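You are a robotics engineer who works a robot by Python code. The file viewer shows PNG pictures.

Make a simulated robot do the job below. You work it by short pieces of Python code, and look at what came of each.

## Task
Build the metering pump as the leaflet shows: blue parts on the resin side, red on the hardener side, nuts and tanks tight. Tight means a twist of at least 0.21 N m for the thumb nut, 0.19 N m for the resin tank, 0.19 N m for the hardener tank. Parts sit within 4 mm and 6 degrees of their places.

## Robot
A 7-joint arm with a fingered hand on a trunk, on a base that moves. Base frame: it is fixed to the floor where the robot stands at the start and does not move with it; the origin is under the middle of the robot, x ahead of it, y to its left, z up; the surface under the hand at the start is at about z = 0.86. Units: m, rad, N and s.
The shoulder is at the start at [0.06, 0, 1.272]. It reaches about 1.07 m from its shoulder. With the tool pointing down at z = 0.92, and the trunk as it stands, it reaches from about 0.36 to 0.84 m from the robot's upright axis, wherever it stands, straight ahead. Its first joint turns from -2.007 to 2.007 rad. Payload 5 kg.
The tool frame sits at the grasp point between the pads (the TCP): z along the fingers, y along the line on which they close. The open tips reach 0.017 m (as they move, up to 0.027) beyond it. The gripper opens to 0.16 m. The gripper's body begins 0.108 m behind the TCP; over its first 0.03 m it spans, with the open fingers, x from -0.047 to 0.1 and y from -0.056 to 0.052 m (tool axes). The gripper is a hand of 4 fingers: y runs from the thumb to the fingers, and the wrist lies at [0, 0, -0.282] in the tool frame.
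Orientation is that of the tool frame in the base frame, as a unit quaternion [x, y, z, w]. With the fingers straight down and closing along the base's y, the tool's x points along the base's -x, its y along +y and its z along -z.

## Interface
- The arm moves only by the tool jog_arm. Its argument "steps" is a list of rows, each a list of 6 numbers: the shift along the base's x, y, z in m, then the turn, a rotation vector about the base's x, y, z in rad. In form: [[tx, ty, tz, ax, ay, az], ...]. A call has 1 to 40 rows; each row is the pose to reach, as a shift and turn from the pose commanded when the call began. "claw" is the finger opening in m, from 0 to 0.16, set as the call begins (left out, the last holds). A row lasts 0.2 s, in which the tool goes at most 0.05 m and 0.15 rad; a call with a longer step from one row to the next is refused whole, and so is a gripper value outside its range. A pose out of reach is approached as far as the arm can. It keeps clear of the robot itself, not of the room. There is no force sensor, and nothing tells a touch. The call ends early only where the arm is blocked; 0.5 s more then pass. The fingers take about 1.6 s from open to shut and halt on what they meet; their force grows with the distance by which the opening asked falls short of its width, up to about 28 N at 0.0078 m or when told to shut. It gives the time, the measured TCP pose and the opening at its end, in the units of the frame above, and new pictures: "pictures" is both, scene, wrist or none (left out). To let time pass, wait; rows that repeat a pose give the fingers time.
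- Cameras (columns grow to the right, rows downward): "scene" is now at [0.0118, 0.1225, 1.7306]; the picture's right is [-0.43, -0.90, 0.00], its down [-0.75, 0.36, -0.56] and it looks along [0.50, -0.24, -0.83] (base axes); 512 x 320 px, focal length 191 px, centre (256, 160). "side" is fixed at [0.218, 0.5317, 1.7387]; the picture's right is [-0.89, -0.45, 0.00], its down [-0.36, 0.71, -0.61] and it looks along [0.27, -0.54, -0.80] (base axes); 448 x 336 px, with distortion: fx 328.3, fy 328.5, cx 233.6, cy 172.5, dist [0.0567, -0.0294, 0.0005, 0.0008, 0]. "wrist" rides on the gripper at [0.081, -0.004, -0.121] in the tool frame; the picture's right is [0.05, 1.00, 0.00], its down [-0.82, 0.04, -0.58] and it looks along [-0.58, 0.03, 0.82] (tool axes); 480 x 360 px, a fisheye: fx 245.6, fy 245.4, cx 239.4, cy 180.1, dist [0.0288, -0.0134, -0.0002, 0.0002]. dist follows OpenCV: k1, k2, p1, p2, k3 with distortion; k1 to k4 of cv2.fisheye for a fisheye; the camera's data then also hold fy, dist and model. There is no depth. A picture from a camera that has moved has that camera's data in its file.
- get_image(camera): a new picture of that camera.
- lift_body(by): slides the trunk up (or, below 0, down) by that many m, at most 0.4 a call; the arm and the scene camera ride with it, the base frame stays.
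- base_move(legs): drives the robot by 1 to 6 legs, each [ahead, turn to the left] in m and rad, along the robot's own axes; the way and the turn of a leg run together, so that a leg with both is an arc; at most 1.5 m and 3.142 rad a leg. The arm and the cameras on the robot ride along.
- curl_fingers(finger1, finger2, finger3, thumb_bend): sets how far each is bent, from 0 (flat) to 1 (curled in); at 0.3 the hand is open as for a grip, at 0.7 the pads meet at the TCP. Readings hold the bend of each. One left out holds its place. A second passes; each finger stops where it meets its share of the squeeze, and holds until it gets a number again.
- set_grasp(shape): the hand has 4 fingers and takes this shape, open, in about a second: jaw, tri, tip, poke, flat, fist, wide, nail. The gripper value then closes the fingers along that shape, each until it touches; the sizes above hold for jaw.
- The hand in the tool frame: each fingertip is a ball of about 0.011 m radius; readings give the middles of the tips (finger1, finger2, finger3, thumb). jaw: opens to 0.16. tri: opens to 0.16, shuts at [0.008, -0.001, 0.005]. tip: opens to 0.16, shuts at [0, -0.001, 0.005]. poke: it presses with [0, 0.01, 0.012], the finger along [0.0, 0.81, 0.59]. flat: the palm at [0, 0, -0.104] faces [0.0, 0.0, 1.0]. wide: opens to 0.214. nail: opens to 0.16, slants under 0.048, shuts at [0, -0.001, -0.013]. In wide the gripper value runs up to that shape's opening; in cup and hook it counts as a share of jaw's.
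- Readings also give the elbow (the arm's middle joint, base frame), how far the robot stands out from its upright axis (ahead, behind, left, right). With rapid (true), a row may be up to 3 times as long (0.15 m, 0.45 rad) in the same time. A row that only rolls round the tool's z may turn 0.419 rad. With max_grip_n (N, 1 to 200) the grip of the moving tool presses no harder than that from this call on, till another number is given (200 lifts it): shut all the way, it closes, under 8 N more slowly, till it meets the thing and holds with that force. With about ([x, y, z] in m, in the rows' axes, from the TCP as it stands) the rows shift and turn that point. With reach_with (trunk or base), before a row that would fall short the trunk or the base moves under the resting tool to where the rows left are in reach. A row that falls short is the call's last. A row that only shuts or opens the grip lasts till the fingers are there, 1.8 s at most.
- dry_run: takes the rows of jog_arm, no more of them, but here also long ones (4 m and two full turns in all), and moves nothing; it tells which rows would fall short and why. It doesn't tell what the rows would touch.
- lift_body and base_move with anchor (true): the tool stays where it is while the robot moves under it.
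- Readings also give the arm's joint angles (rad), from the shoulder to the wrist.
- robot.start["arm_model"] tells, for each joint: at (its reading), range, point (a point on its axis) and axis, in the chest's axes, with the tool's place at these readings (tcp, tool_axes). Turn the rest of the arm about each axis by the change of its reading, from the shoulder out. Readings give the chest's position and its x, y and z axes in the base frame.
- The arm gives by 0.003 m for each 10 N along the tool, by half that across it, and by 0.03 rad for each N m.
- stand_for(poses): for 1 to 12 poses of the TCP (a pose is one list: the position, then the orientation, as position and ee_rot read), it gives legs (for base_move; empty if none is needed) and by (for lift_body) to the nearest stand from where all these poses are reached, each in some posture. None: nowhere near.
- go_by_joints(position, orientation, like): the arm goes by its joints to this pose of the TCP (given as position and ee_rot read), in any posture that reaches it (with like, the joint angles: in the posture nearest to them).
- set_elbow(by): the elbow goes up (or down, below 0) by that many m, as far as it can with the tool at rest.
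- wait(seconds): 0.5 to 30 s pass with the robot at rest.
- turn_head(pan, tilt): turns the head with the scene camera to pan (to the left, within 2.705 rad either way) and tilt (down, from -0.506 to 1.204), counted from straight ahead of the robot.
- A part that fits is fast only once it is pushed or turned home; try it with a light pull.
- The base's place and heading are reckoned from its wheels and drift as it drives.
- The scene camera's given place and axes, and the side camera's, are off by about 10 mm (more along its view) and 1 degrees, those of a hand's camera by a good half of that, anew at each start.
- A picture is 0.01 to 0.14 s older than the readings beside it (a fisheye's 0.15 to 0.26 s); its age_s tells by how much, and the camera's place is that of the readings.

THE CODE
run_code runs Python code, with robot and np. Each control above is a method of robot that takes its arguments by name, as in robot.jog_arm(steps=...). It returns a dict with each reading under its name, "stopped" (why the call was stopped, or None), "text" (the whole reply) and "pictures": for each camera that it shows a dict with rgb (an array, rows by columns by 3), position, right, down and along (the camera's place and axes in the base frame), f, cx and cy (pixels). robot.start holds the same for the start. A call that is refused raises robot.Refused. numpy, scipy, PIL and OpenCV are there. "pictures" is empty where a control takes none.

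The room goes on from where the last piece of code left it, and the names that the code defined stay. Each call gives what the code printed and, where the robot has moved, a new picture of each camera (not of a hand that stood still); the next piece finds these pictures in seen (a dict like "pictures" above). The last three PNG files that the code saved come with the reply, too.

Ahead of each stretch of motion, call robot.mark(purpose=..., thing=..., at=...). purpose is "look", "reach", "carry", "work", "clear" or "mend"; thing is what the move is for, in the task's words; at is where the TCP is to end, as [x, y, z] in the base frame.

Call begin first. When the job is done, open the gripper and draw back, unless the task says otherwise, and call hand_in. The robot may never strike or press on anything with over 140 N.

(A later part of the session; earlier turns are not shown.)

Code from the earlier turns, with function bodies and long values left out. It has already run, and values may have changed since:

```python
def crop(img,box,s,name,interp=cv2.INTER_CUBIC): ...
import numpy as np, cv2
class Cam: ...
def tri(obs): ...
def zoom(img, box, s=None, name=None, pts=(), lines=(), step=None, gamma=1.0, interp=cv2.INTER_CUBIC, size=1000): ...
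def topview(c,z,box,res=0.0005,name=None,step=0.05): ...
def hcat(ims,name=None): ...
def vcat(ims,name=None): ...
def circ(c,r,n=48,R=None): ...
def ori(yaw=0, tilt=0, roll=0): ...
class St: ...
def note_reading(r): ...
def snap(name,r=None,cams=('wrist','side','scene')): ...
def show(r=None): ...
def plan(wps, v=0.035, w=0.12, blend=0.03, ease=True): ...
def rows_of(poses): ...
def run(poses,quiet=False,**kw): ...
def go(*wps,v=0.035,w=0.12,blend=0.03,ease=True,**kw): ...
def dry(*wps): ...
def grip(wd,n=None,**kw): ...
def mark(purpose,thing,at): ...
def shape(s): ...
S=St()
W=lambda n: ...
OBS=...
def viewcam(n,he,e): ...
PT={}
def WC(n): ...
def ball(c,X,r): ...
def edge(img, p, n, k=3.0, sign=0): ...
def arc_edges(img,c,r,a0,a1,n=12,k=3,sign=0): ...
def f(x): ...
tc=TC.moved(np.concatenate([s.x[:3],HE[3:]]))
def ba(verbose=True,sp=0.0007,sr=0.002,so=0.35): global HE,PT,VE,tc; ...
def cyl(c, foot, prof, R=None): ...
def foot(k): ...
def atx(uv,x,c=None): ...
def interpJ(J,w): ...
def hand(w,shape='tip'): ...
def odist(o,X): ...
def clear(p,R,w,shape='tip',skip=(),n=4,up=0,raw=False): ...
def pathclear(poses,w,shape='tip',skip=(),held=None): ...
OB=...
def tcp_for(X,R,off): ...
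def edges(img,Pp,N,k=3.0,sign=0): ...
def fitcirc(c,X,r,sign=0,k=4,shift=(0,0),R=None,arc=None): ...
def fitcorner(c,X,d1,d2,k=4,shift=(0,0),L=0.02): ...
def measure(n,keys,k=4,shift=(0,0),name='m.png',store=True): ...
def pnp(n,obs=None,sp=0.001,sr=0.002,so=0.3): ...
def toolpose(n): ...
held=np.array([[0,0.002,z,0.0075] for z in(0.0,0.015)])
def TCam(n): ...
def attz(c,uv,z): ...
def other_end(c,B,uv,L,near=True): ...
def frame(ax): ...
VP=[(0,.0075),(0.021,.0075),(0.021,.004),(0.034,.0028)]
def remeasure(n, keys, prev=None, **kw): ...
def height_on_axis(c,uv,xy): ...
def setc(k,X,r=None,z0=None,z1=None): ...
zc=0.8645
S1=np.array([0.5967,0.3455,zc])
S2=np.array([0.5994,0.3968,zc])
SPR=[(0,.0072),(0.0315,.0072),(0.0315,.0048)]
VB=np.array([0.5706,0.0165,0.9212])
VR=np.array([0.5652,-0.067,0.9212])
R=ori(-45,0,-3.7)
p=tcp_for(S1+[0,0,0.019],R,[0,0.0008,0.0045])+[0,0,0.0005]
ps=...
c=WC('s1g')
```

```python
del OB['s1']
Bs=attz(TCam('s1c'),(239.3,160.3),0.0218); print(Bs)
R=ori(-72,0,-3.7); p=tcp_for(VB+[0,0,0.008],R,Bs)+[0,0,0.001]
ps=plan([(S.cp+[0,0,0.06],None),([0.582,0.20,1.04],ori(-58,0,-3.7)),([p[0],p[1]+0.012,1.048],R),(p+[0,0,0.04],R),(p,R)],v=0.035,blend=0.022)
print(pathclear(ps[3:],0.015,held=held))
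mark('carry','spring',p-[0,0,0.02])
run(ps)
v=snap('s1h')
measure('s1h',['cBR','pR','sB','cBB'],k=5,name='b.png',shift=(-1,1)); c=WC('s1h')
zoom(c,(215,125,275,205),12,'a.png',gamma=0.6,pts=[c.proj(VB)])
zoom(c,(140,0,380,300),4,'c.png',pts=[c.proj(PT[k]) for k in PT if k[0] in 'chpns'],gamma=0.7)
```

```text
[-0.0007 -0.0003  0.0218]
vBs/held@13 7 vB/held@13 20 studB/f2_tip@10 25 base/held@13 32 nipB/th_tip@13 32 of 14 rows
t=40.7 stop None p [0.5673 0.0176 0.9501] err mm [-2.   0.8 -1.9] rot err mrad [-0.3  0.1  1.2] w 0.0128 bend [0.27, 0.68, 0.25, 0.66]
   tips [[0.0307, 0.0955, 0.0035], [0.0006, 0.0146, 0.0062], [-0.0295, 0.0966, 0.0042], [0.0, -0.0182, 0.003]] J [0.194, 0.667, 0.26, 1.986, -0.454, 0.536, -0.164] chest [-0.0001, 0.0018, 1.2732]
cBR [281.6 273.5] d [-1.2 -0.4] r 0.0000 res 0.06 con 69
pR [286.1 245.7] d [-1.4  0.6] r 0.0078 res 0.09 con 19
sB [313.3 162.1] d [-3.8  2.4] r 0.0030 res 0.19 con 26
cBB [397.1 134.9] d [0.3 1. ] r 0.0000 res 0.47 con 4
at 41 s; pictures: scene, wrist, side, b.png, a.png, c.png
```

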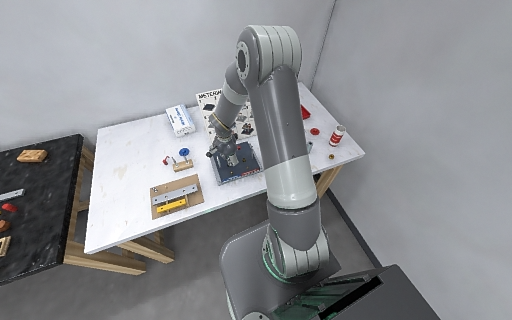

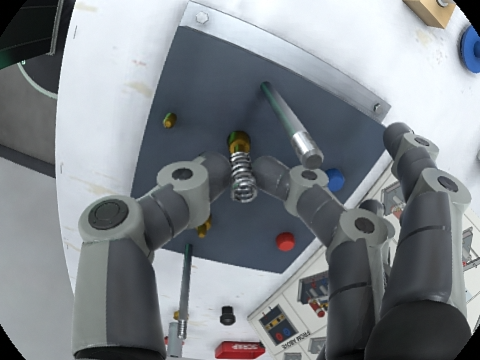

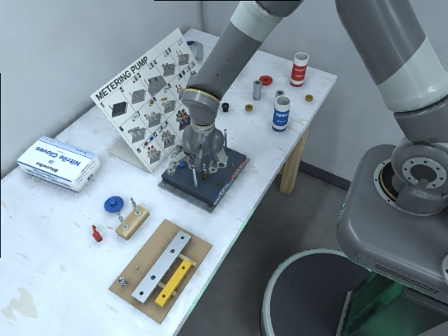

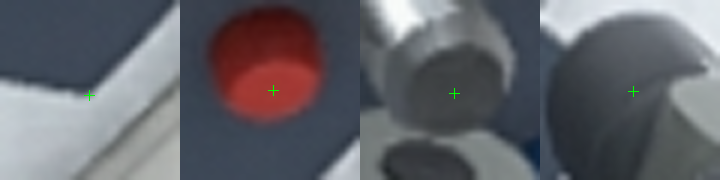

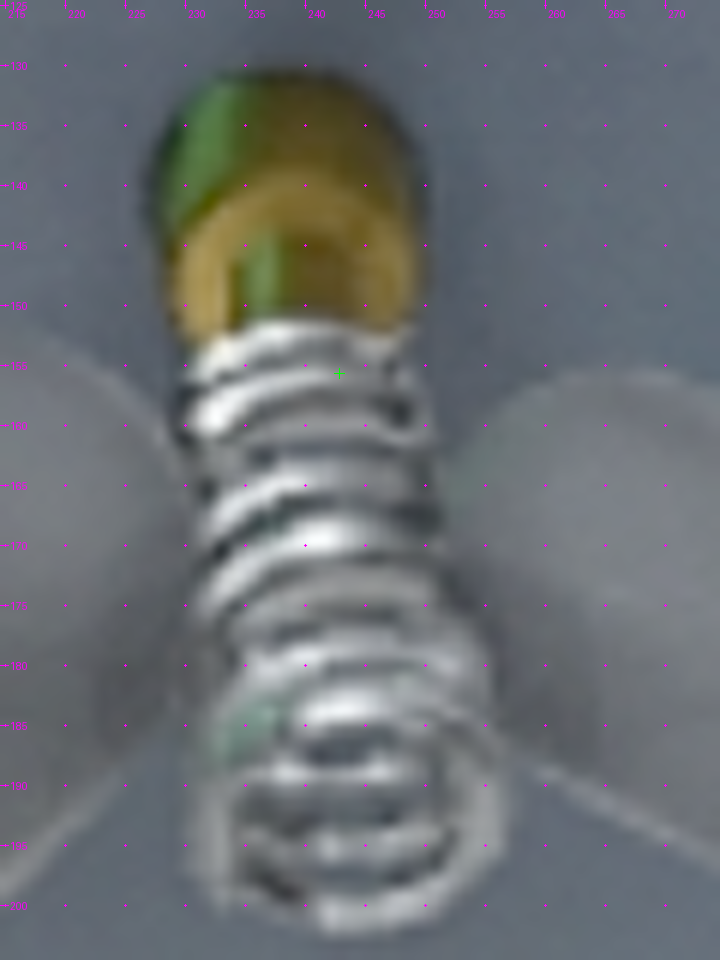

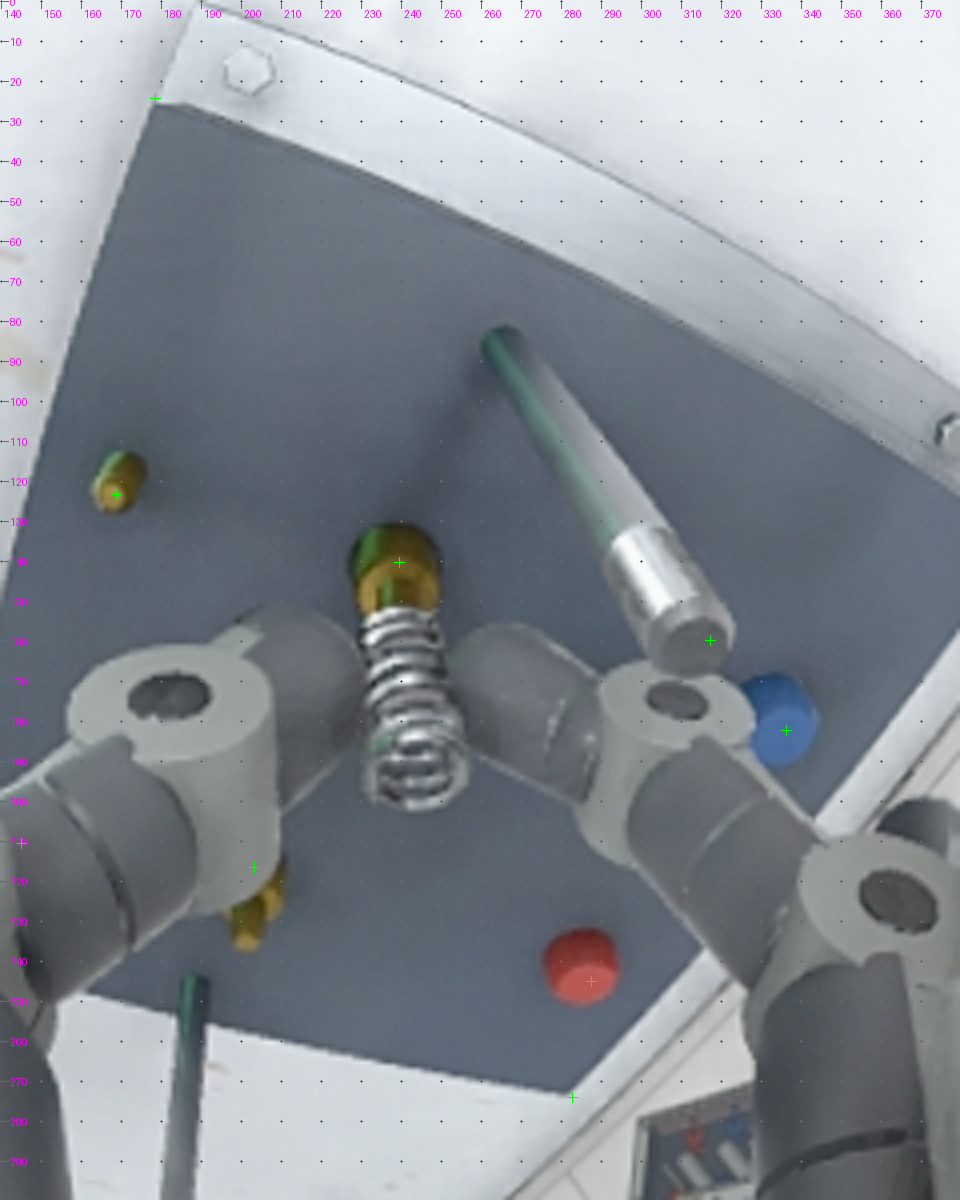

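```python
del OBS['s1h']['cBB']; OBS['s1h'].update(cFB=(177.7,25.5),nB=(167.5,123.7))
pnp('s1h'); c=WC('s1h'); t=TCam('s1h'); p,R=toolpose('s1h')
print('shoulder',c.atz((239.2,147.8),0.908),VB)
B=attz(t,(239.3,160.5),0.0218); T=other_end(t,B,(243.4,191.3),0.0315); ax=(T-B)/0.0315
Bw=p+R.apply(B); print(B,'diff',(VB-Bw)*1000,R.apply(ax))
zoom(t,(215,125,275,205),12,'c.png',gamma=0.6,lines=cyl(t,B,SPR,frame(ax))+[(l,(255,0,0)) for l in cyl(c,VB-[0,0,0.034],VP)])
```

```text
pnp s1h e [ 0.6  1.2  0.5 -2.6  1.   2.2] sd [0.1 0.1 0.2 1.2 1.3 1.1] res {'cBR': [-0.0, 0.4], 'pR': [0.0, -0.4], 'sB': [0.1, -0.1], 'cFB': [-0.2, -0.0], 'nB': [0.1, 0.4]}
  true tcp [0.5672 0.0174 0.9501] true-cmd mm [-2.1  0.6 -1.9] rot mrad [-1.1  2.   2.1]
shoulder [0.5701 0.016  0.908 ] [0.5706 0.0165 0.9212]
[-0.0008 -0.0003  0.0218] diff [ 2.1246 -0.4634 -7.124 ] [ 0.0177 -0.0175  0.9997]
at 41 s; pictures: c.png
```

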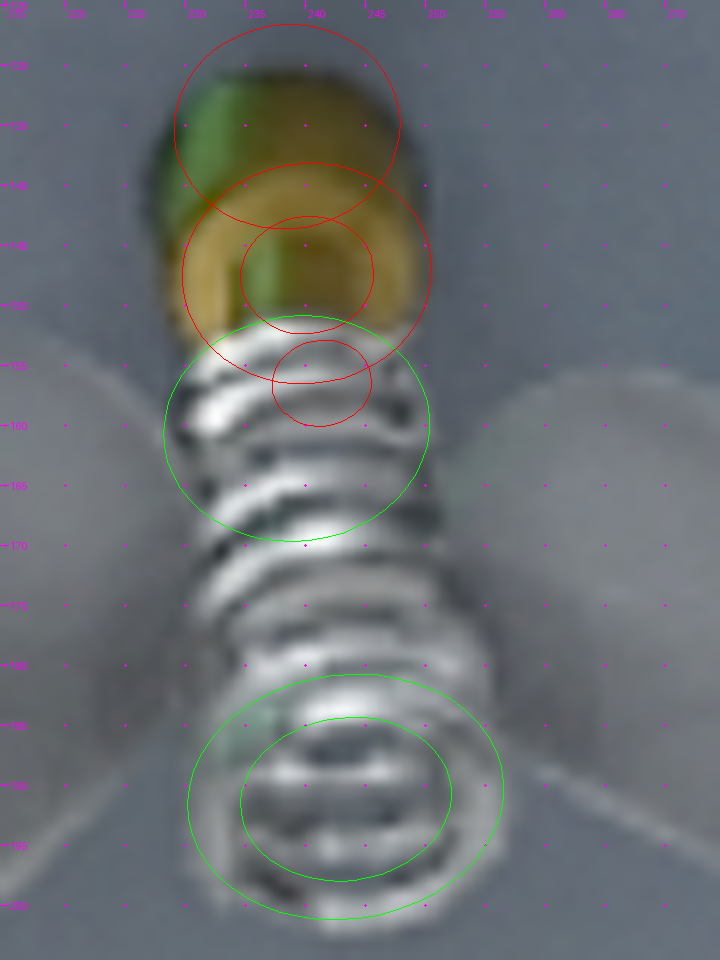

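```python
p0=S.cp.copy()
go((p0+[0.0013,-0.0008,-0.004],None),(p0+[0.0012,-0.0008,-0.012],None),v=0.004,blend=0,ease=False)
v=snap('s1i'); remeasure('s1i',['cBR','pR','sB'],'s1h',name=None,k=5)
c=WC('s1i'); t=TCam('s1i')
zoom(t,(215,125,275,205),12,'c.png',gamma=0.6,lines=cyl(t,B,SPR,frame(ax)))
p,R=toolpose('s1i'); print((VB-p-R.apply(B))*1000)
```

```text
t=41.9 stop None p [0.5706 0.0177 0.9402] err mm [0.1 1.7 0.2] rot err mrad [-0.3  0.1  1.2] w 0.0128 bend [0.27, 0.68, 0.25, 0.66]
   tips [[0.0307, 0.0955, 0.0035], [0.0006, 0.0146, 0.0062], [-0.0295, 0.0966, 0.0042], [0.0, -0.0182, 0.003]] J [0.187, 0.693, 0.248, 1.977, -0.456, 0.515, -0.154] chest [-0.0001, 0.0019, 1.2732]
cBR [282.  281.1] d [1.1 0.3] r 0.0000 res 0.06 con 79
pR [287.2 254.1] d [1.5 1. ] r 0.0079 res 0.08 con 22
sB [319.6 178.2] d [ 2.5 -1.1] r 0.0038 res 0.49 con 16
pnp s1i e [ 0.3  0.5 -0.3  0.8  1.6 -1.3] sd [0.4 0.4 0.6 1.6 1.8 1.4] res {'cBR': [0.1, 0.3], 'pR': [-0.3, -0.6], 'sB': [0.1, 0.1]}
  true tcp [0.5693 0.0171 0.9388] true-cmd mm [-1.2  1.1 -1.1] rot mrad [ 2.2  1.6 -0. ]
[ 0.0197 -0.1832  4.1454]
at 42 s; pictures: scene, wrist, side, c.png
```

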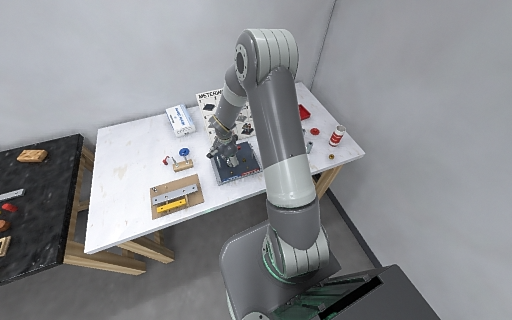

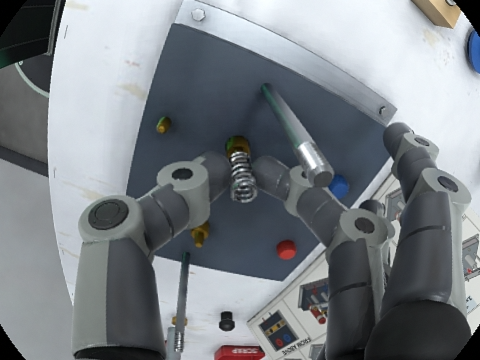

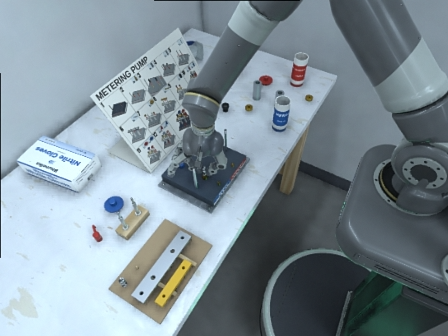

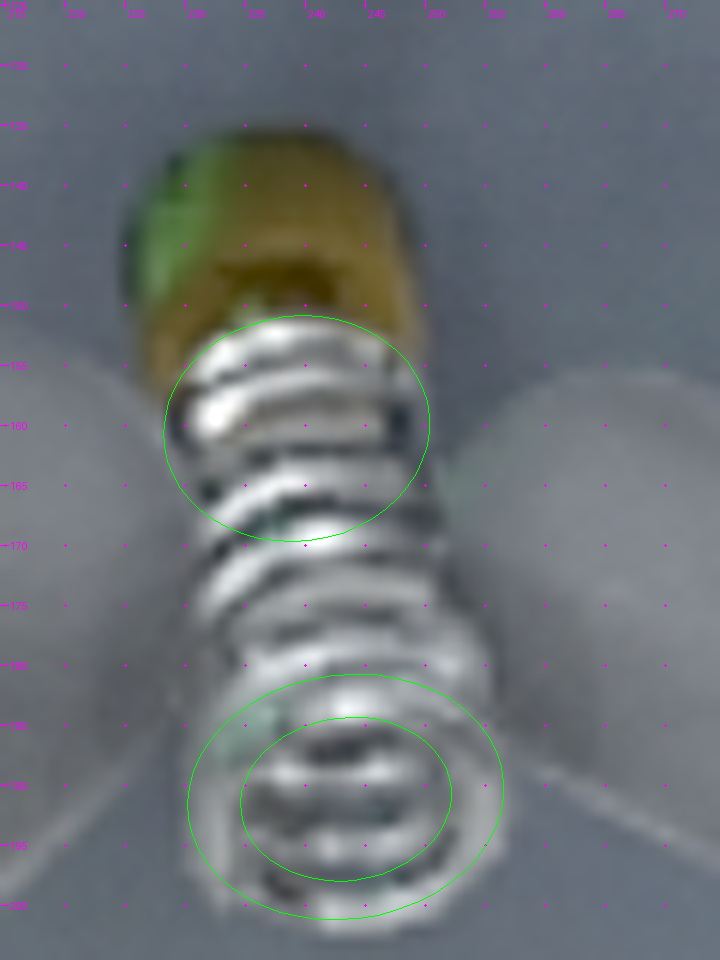

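```python
go((S.cp+[-0.0003,0,-0.0078],None),v=0.004,ease=False,quiet=True)
mark('clear','spring',S.cp)
grip(0.026)
v=snap('s1k'); remeasure('s1k',['cBR','pR','cBB'],'s1i',name=None,k=5); c=WC('s1k')
a=zoom(c,(215,130,275,210),9,gamma=0.6,lines=cyl(c,VB-[0,0,0.013],SPR))
b=zoom(WC('s1g'),(280,95,340,160),10,lines=cyl(WC('s1g'),S2,SPR))
hcat([a,b],'a.png')
```

```text
t=44.3 stop None p [0.5687 0.0162 0.9322] err mm [-1.5  0.2  0. ] rot err mrad [-0.3  0.1  1.2] w 0.027 bend [0.03, 0.64, 0.02, 0.63]
   tips [[0.0308, 0.1241, -0.0133], [-0.0002, 0.0225, 0.0062], [-0.0307, 0.1249, -0.0136], [0.0, -0.0251, 0.004]] J [0.182, 0.707, 0.241, 1.977, -0.457, 0.494, -0.145] chest [-0.0001, 0.0018, 1.2732]
cBR [283.8 285.9] d [-0.7 -0.2] r 0.0000 res 0.05 con 72
pR [289.6 260. ] d [-0.5  0.9] r 0.0079 res 0.07 con 21
cBB [408.  142.5] d [-0.2 -0.3] r 0.0000 res 0.07 con 84
pnp s1k e [ 1.   0.3 -1.   0.3 -0.4 -0.2] sd [0.4 0.3 0.4 1.7 1.9 1.7] res {'cBR': [0.1, 0.3], 'pR': [-0.1, -0.7], 'cBB': [0.0, 0.2]}
  true tcp [0.5687 0.0154 0.93  ] true-cmd mm [-1.5 -0.5 -2.1] rot mrad [ 0.4 -2.   1.3]
at 44 s; pictures: scene, wrist, side, a.png
```

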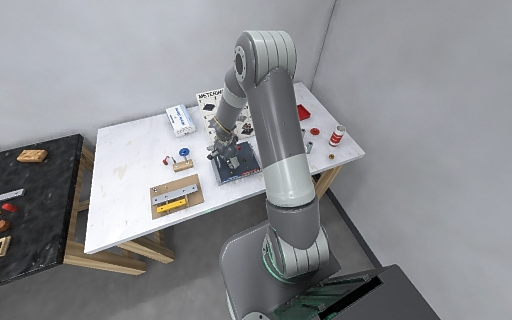

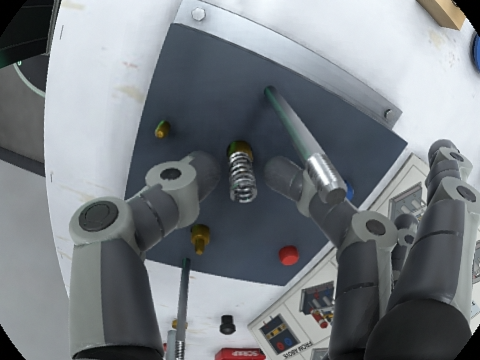

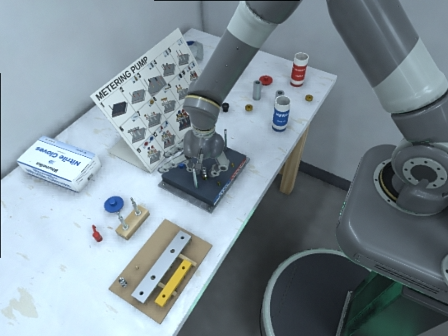

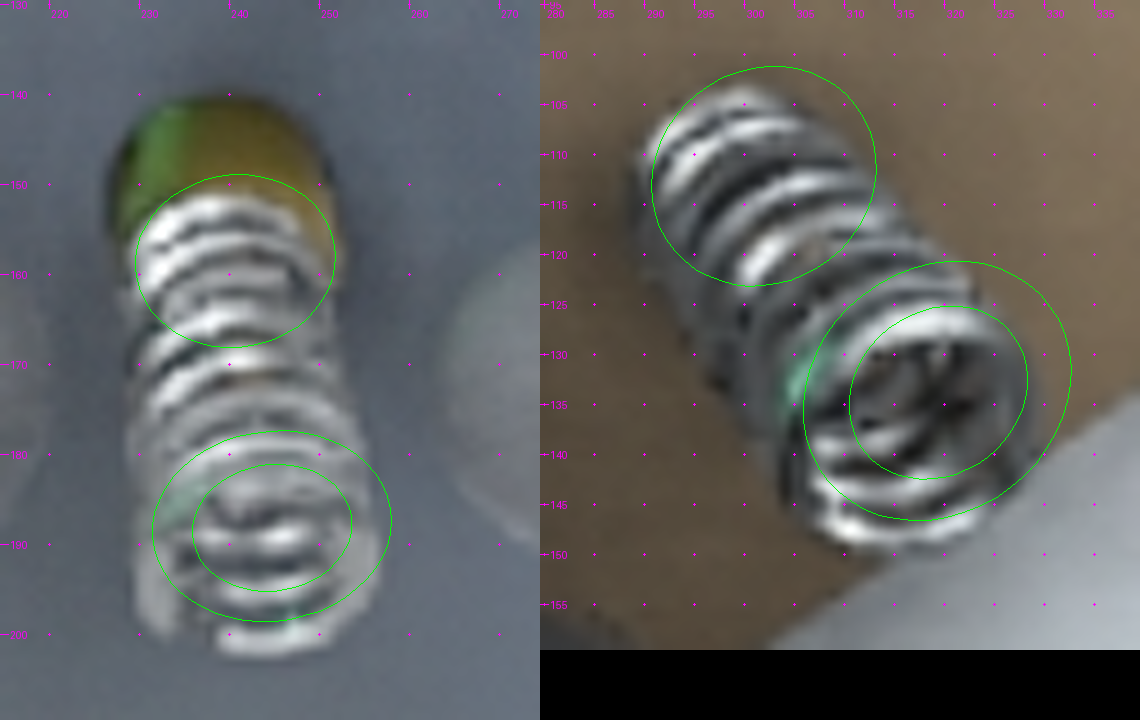

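```python
SPR=[(0,.0070),(0.033,.0070),(0.033,.0048)]
S2=WC('s1g').atz((316.8,136.8),zc+0.033); S2[2]=zc; print(S2)
setc('spB',VB,0.0075,0.9,0.943)
R=ori(-50,0,-3.7); p=tcp_for(S2+[0,0,0.019],R,[0,0.0008,0.0045])+[0.0005,-0.001,0.001]
print(clear(p,R,0.026,skip=('s2',),n=5))
ps=plan([(S.cp+[0,0,0.10],None),([0.582,0.18,1.035],ori(-60,0,-3.7)),(p+[0,-0.01,0.08],R),(p+[0,0,0.035],R),(p,R)],v=0.038,blend=0.025)
print(pathclear(ps,0.028,skip=('s2',)))
mark('reach','spring',p)
run(ps)
v=snap('s2g')
measure('s2g',['b2','b3','b4','bc3','bc4'],k=5,name='b.png'); pnp('s2g'); c=WC('s2g')
zoom(c,(190,130,290,210),9,'a.png',lines=cyl(c,S2,SPR),pts=[tc.proj([0,0.001,0.0045])])
```

```text
[0.5988 0.3949 0.8645]
card/th_tip 6 bridge/th_tip 6 table/th_tip 9 yoke/th 55 spoutR/f3 101
spB/f2_tip@0 4 bridge/th_tip@16 5 card/th_tip@16 6 table/th_tip@16 9 vBs/f2_tip@0 13 of 17 rows
t=48.1 stop None p [0.597  0.3949 0.8885] err mm [-1.5  1.7 -0.4] rot err mrad [0.1 1.4 0.9] w 0.0268 bend [0.02, 0.64, 0.02, 0.63]
   tips [[0.0299, 0.1248, -0.0159], [-0.0002, 0.0225, 0.0062], [-0.0302, 0.125, -0.015], [0.0, -0.0251, 0.004]] J [-0.426, 1.073, 0.321, 1.358, -0.639, 0.831, -0.021] chest [-0.0001, 0.002, 1.2733]
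b2 [ 70.5 232.8] d [-1.5  0.1] r 0.0052 res 0.06 con 15
b3 [113.7 167.7] d [-0.5  0.5] r 0.0060 res 0.18 con 65
b4 [156.7 112. ] d [-0.6  0.6] r 0.0050 res 0.18 con 44
bc3 [147.4  63.1] d [-0.6  1.3] r 0.0000 res 0.04 con 48
bc4 [206.8 113.8] d [-0.7  1.5] r 0.0000 res 0.07 con 30
pnp s2g e [-0.   0.9 -0.1  0.5  0.   4.2] sd [0.1 0.2 0.4 1.8 2.  1.7] res {'b2': [0.7, 0.0], 'b3': [-0.2, 0.2], 'b4': [-0.1, 0.4], 'bc3': [0.1, -0.3], 'bc4': [-0.1, -0.3]}
  true tcp [0.5968 0.3945 0.8877] true-cmd mm [-1.7  1.4 -1.2] rot mrad [0.2 3.9 4.3]
at 48 s; pictures: scene, wrist, side, b.png, a.png
```

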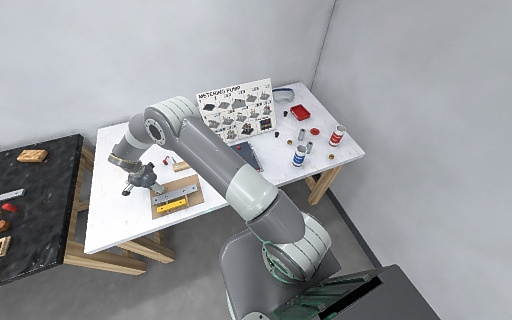

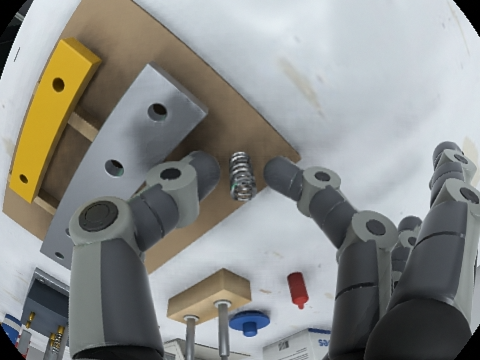

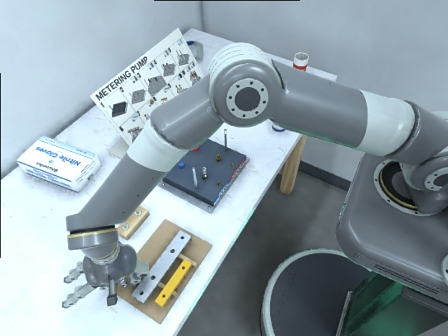

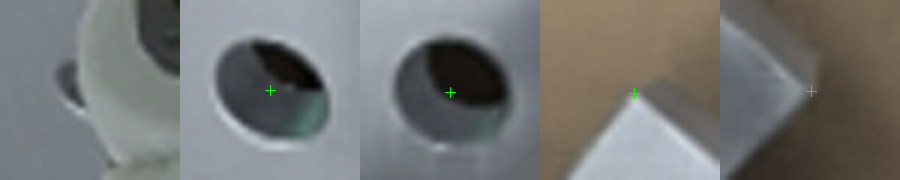

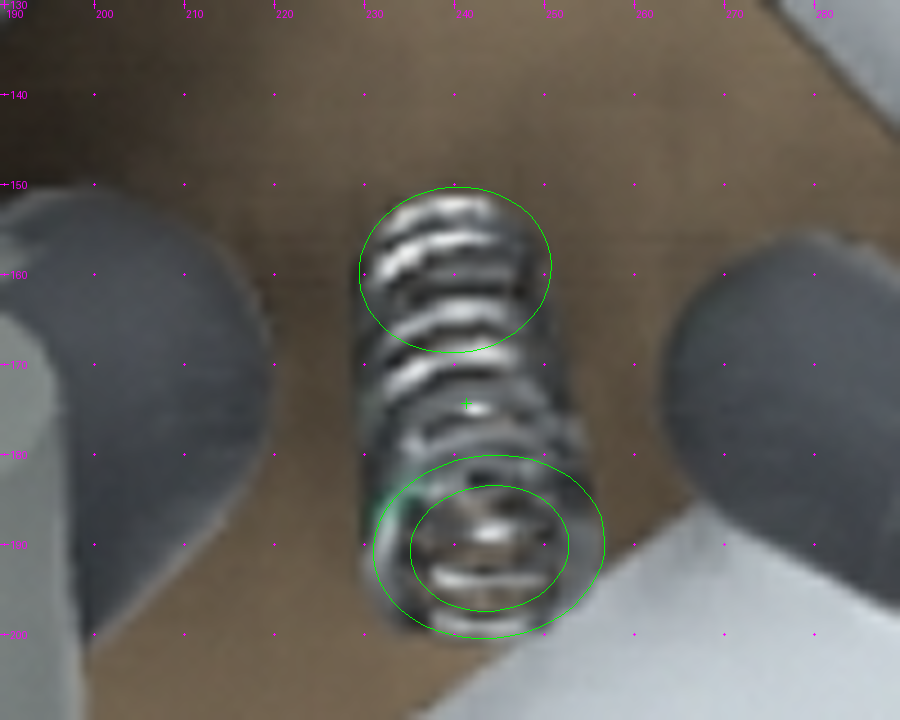

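```python
run([(S.cp+S.cR.apply([-0.001,0,0]),S.cR)],claw=0.0105,max_grip_n=6,quiet=True)
r=run([(S.cp,S.cR)]*1) if S.r['width']>0.017 else S.r
show()
v=snap('s2c'); measure('s2c',['b3','b4','bc3','bc4'],k=5,name=None); pnp('s2c')
zoom(WC('s2c'),(190,130,290,210),9,'a.png',pts=[tc.proj([0,0.001,0.0045])])
```

```text
t=49.6 stop None p [0.5975 0.3933 0.887 ] err mm [-1.6  0.9 -1.9] rot err mrad [1.9 0.5 0.9] w 0.0135 bend [0.12, 0.68, 0.15, 0.67]
   tips [[0.03, 0.1133, -0.0047], [-0.0001, 0.0143, 0.0062], [-0.0297, 0.1069, -0.0015], [0.0002, -0.0182, 0.0042]] J [-0.424, 1.072, 0.321, 1.361, -0.639, 0.826, -0.023] chest [-0.0001, 0.002, 1.2733]
b3 [112.4 167.2] d [-1.3  1. ] r 0.0060 res 0.18 con 60
b4 [155.8 110.7] d [-2.   1.4] r 0.0049 res 0.16 con 46
bc3 [146.5  61.3] d [-2.1  2.6] r 0.0000 res 0.03 con 49
bc4 [206.5 112.4] d [-2.4  2.2] r 0.0000 res 0.12 con 27
pnp s2c e [ 0.3  1.7  0.5 -0.4  0.3  0.8] sd [0.1 0.2 0.4 2.  2.  1.7] res {'b3': [0.1, 0.2], 'b4': [0.0, 0.5], 'bc3': [0.0, -0.2], 'bc4': [-0.1, -0.4]}
  true tcp [0.5975 0.3938 0.8871] true-cmd mm [-1.6  1.4 -1.9] rot mrad [2.  1.3 3.2]
at 50 s; pictures: scene, wrist, side, a.png
```

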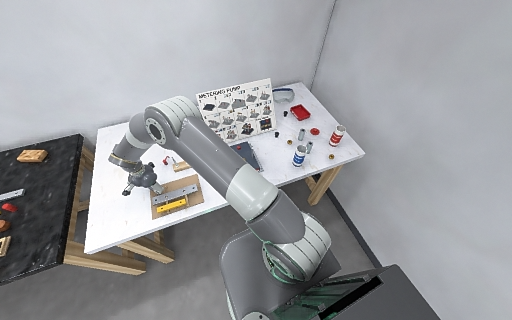

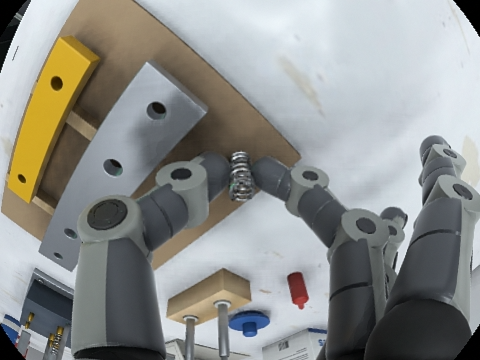

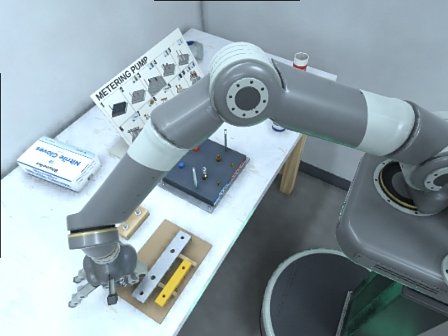

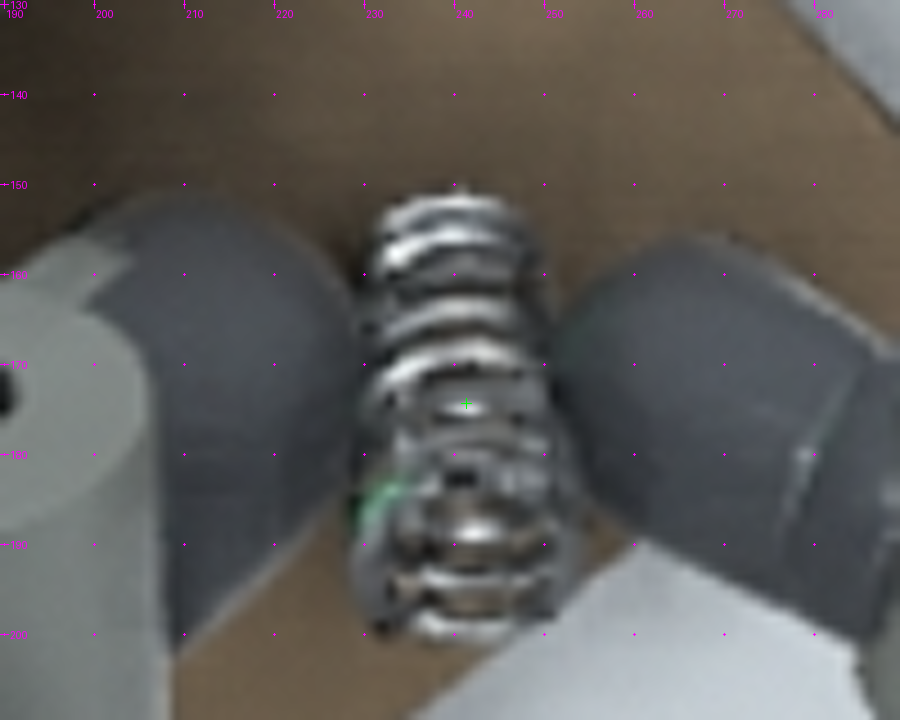

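```python
del OB['s2']
Bs=attz(TCam('s2c'),(239.6,160.0),0.0225); print(Bs)
R=ori(-72,0,-3.7); p=tcp_for(VR+[0,0,0.008],R,Bs)+[0,0,0.001]
ps=plan([(S.cp+[0,0,0.06],None),([0.585,0.22,1.04],ori(-58,0,-3.7)),([p[0],p[1]+0.05,1.048],R),(p+[0,0,0.04],R),(p,R)],v=0.037,blend=0.022)
print(pathclear(ps[3:],0.015,held=held))
mark('carry','spring',p-[0,0,0.02])
run(ps)
v=snap('s2h')
measure('s2h',['cBR','pB','cBB'],k=5,name='b.png',shift=(-1,1)); c=WC('s2h')
zoom(c,(215,125,275,205),12,'a.png',gamma=0.6,pts=[c.proj(VR)])
zoom(c,(120,0,440,350),3,'c.png',pts=[c.proj(PT[k]) for k in PT if k[0] in 'chpns'],gamma=0.7)
```

```text
[-0.0008 -0.0001  0.0225]
vRs/held@15 8 vR/held@15 20 studB/held@9 27 studR/th_tip@15 27 base/held@15 32 of 16 rows
t=53.9 stop None p [ 0.5625 -0.0658  0.9514] err mm [-1.1  0.8 -1.3] rot err mrad [-5.6  6.4  1.1] w 0.0134 bend [0.24, 0.68, 0.15, 0.67]
   tips [[0.0304, 0.0977, 0.0038], [-0.0001, 0.0143, 0.0062], [-0.0307, 0.1081, -0.0006], [-0.0002, -0.0179, 0.0034]] J [0.358, 0.665, 0.257, 1.981, -0.435, 0.552, -0.354] chest [-0.0001, 0.0018, 1.2729]
cBR [318.7 231.1] d [-2.2  1.3] r 0.0000 res 0.73 con 4
pB [391.9  99.6] d [1.2 0.6] r 0.0080 res 0.15 con 17
cBB [442.1  57. ] d [ 0.9 -0.5] r 0.0000 res 0.05 con 100
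at 54 s; pictures: scene, wrist, side, b.png, a.png, c.png
```

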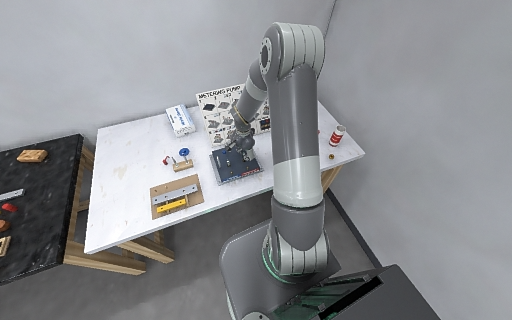

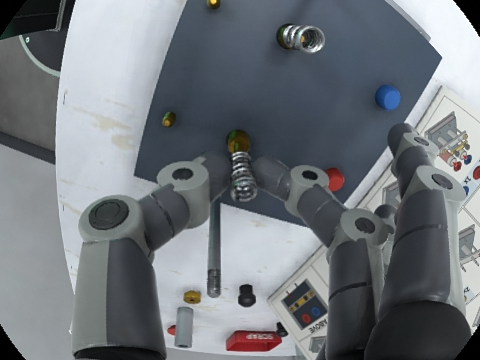

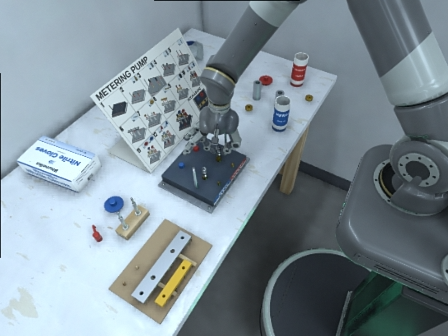

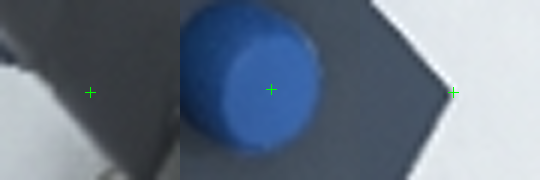

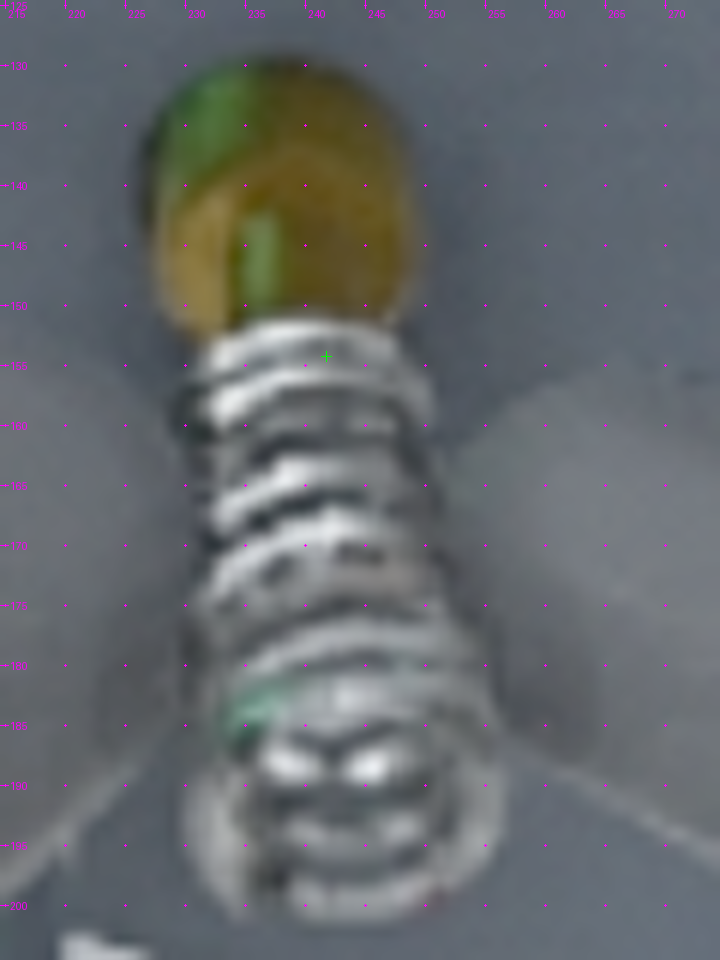

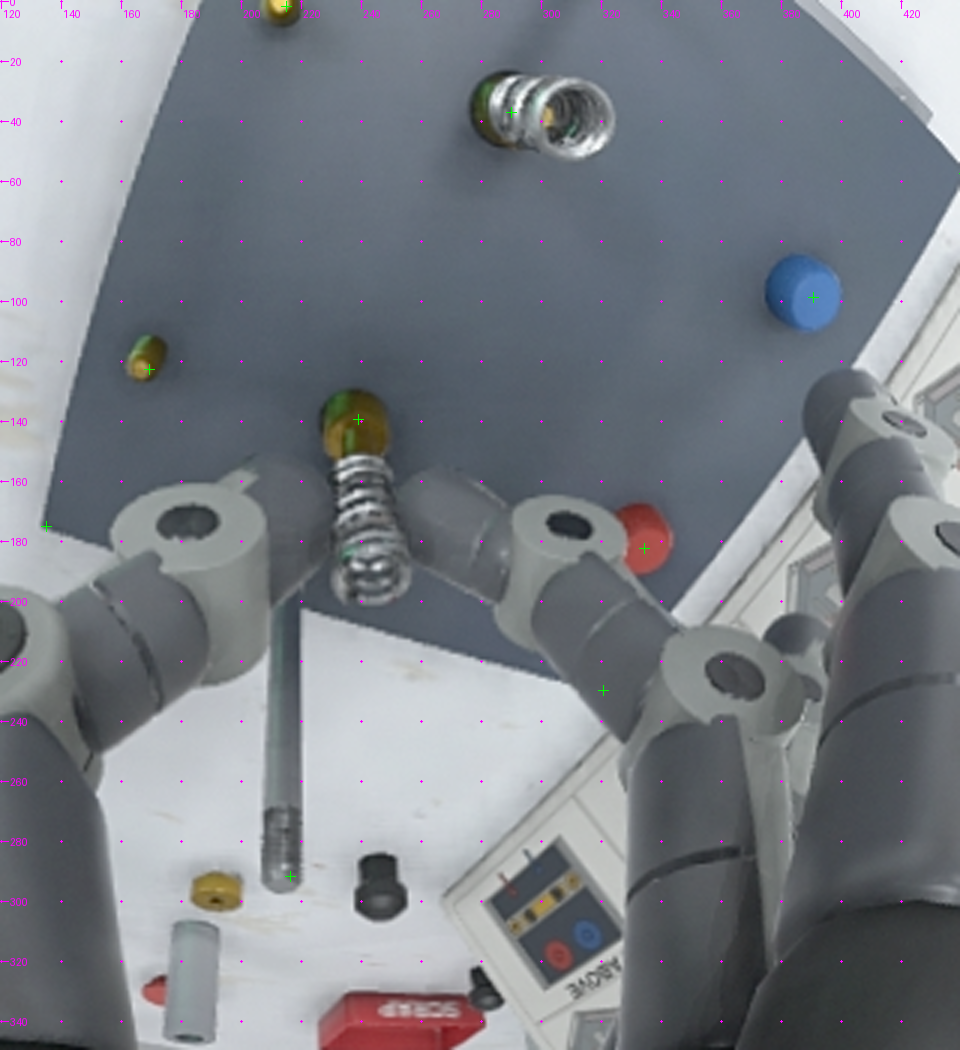

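```python
del OBS['s2h']['cBR']; measure('s2h',['cFR'],name=None); OBS['s2h'].update(nR=(167.0,122.8),sR=(213.9,294.6),nB=(213.6,1.6))
pnp('s2h'); c=WC('s2h'); t=TCam('s2h'); p,R=toolpose('s2h')
sh=c.atz((238.4,146.3),0.9085); print('shoulder',sh,VR)
B=attz(t,(239.8,160.2),0.0225); T=other_end(t,B,(243.3,191.3),0.033); ax=(T-B)/0.033
Bw=p+R.apply(B); d=np.array([sh[0],sh[1],0.9212])-Bw; print(B,'diff',d*1000,R.apply(ax))
print('spring B top',height_on_axis(c,(311.3,38.7),VB))
```

```text
cFR [133.  175.4] d [-2.   0.3] r 0.0000 res 0.08 con 55
pnp s2h e [ 1.3 -0.  -2.  -0.5  1.7  1. ] sd [0.1 0.2 0.2 1.8 1.5 1. ] res {'pB': [-0.6, -0.3], 'cBB': [0.2, 0.6], 'cFR': [0.1, 0.4], 'nR': [0.2, 0.4], 'sR': [0.1, -0.3], 'nB': [-0.2, -0.9]}
  true tcp [ 0.5629 -0.0666  0.9505] true-cmd mm [-0.7  0.1 -2.1] rot mrad [-3.8  7.8  2.3]
shoulder [ 0.5646 -0.0671  0.9085] [ 0.5652 -0.067   0.9212]
[-0.001   0.0001  0.0225] diff [ 0.0855  0.0139 -6.8757] [-0.0001  0.0049  1.    ]
spring B top (array([0.5702, 0.018 , 0.9398]), array([-0.3865,  1.4728]))
at 54 s; pictures: none, as the robot has not moved
```

```python
p0=S.cp.copy()
go((p0+[0,0,-0.0195],None),v=0.0045,ease=False)
v=snap('s2i'); t=TCam('s2i')
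a=zoom(t,(215,130,275,210),9,gamma=0.6,lines=cyl(t,B,SPR,frame(ax)))
a.save('a.png')
```

```text
t=55.2 stop None p [ 0.5634 -0.065   0.933 ] err mm [-0.2  1.6 -0.2] rot err mrad [2.5 0.5 1.3] w 0.0133 bend [0.24, 0.68, 0.15, 0.67]
   tips [[0.0304, 0.0977, 0.0038], [-0.0001, 0.0143, 0.0062], [-0.0307, 0.1081, -0.0006], [-0.0002, -0.0179, 0.0034]] J [0.354, 0.705, 0.246, 1.976, -0.431, 0.506, -0.34] chest [0.0, 0.0017, 1.273]
at 55 s; pictures: scene, wrist, side, a.png
```

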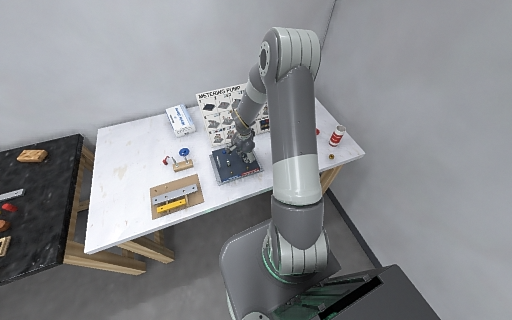

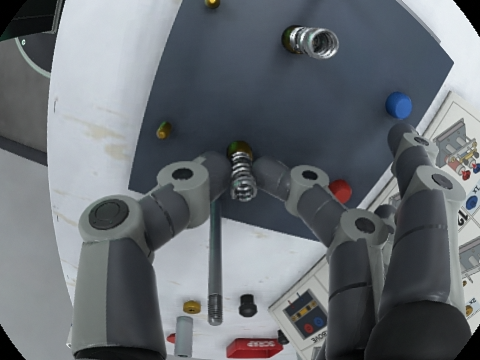

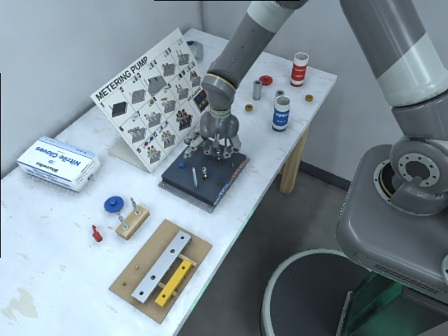

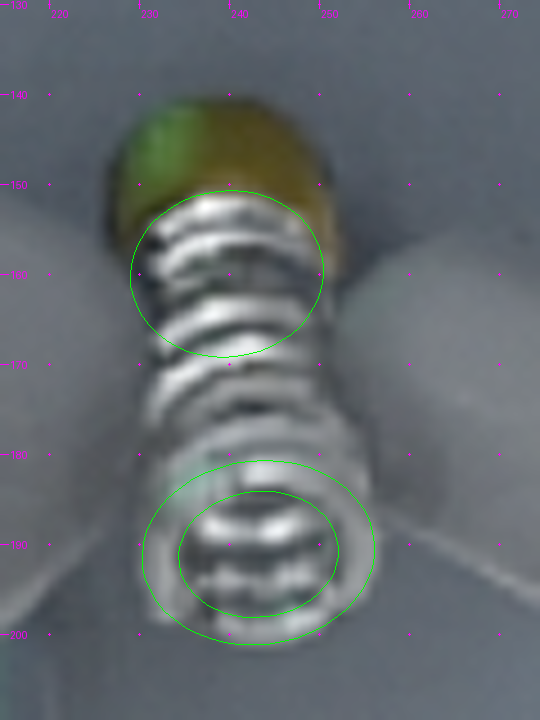

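```python
mark('clear','spring',S.cp)
grip(0.028)
v=snap('s2k')
setc('spR',VR,0.0075,0.9,0.943)
zoom(WC('start'),(55,55,260,250),6,'a.png')
zoom(WC('l1'),(10,10,190,110),7,'b.png')
zoom(WC('s2k'),(160,130,300,360),5,'c.png')
```

```text
t=56.7 stop None p [ 0.5631 -0.0649  0.9328] err mm [-0.5  1.7 -0.4] rot err mrad [2.5 0.5 1.3] w 0.0288 bend [0.02, 0.63, 0.02, 0.63]
   tips [[0.0292, 0.1232, -0.0148], [-0.0002, 0.0238, 0.0057], [-0.0298, 0.1238, -0.0136], [0.0002, -0.0257, 0.0033]] J [0.354, 0.705, 0.246, 1.977, -0.431, 0.504, -0.34] chest [-0.0001, 0.0017, 1.2729]
at 57 s; pictures: scene, wrist, side, a.png, b.png, c.png
```

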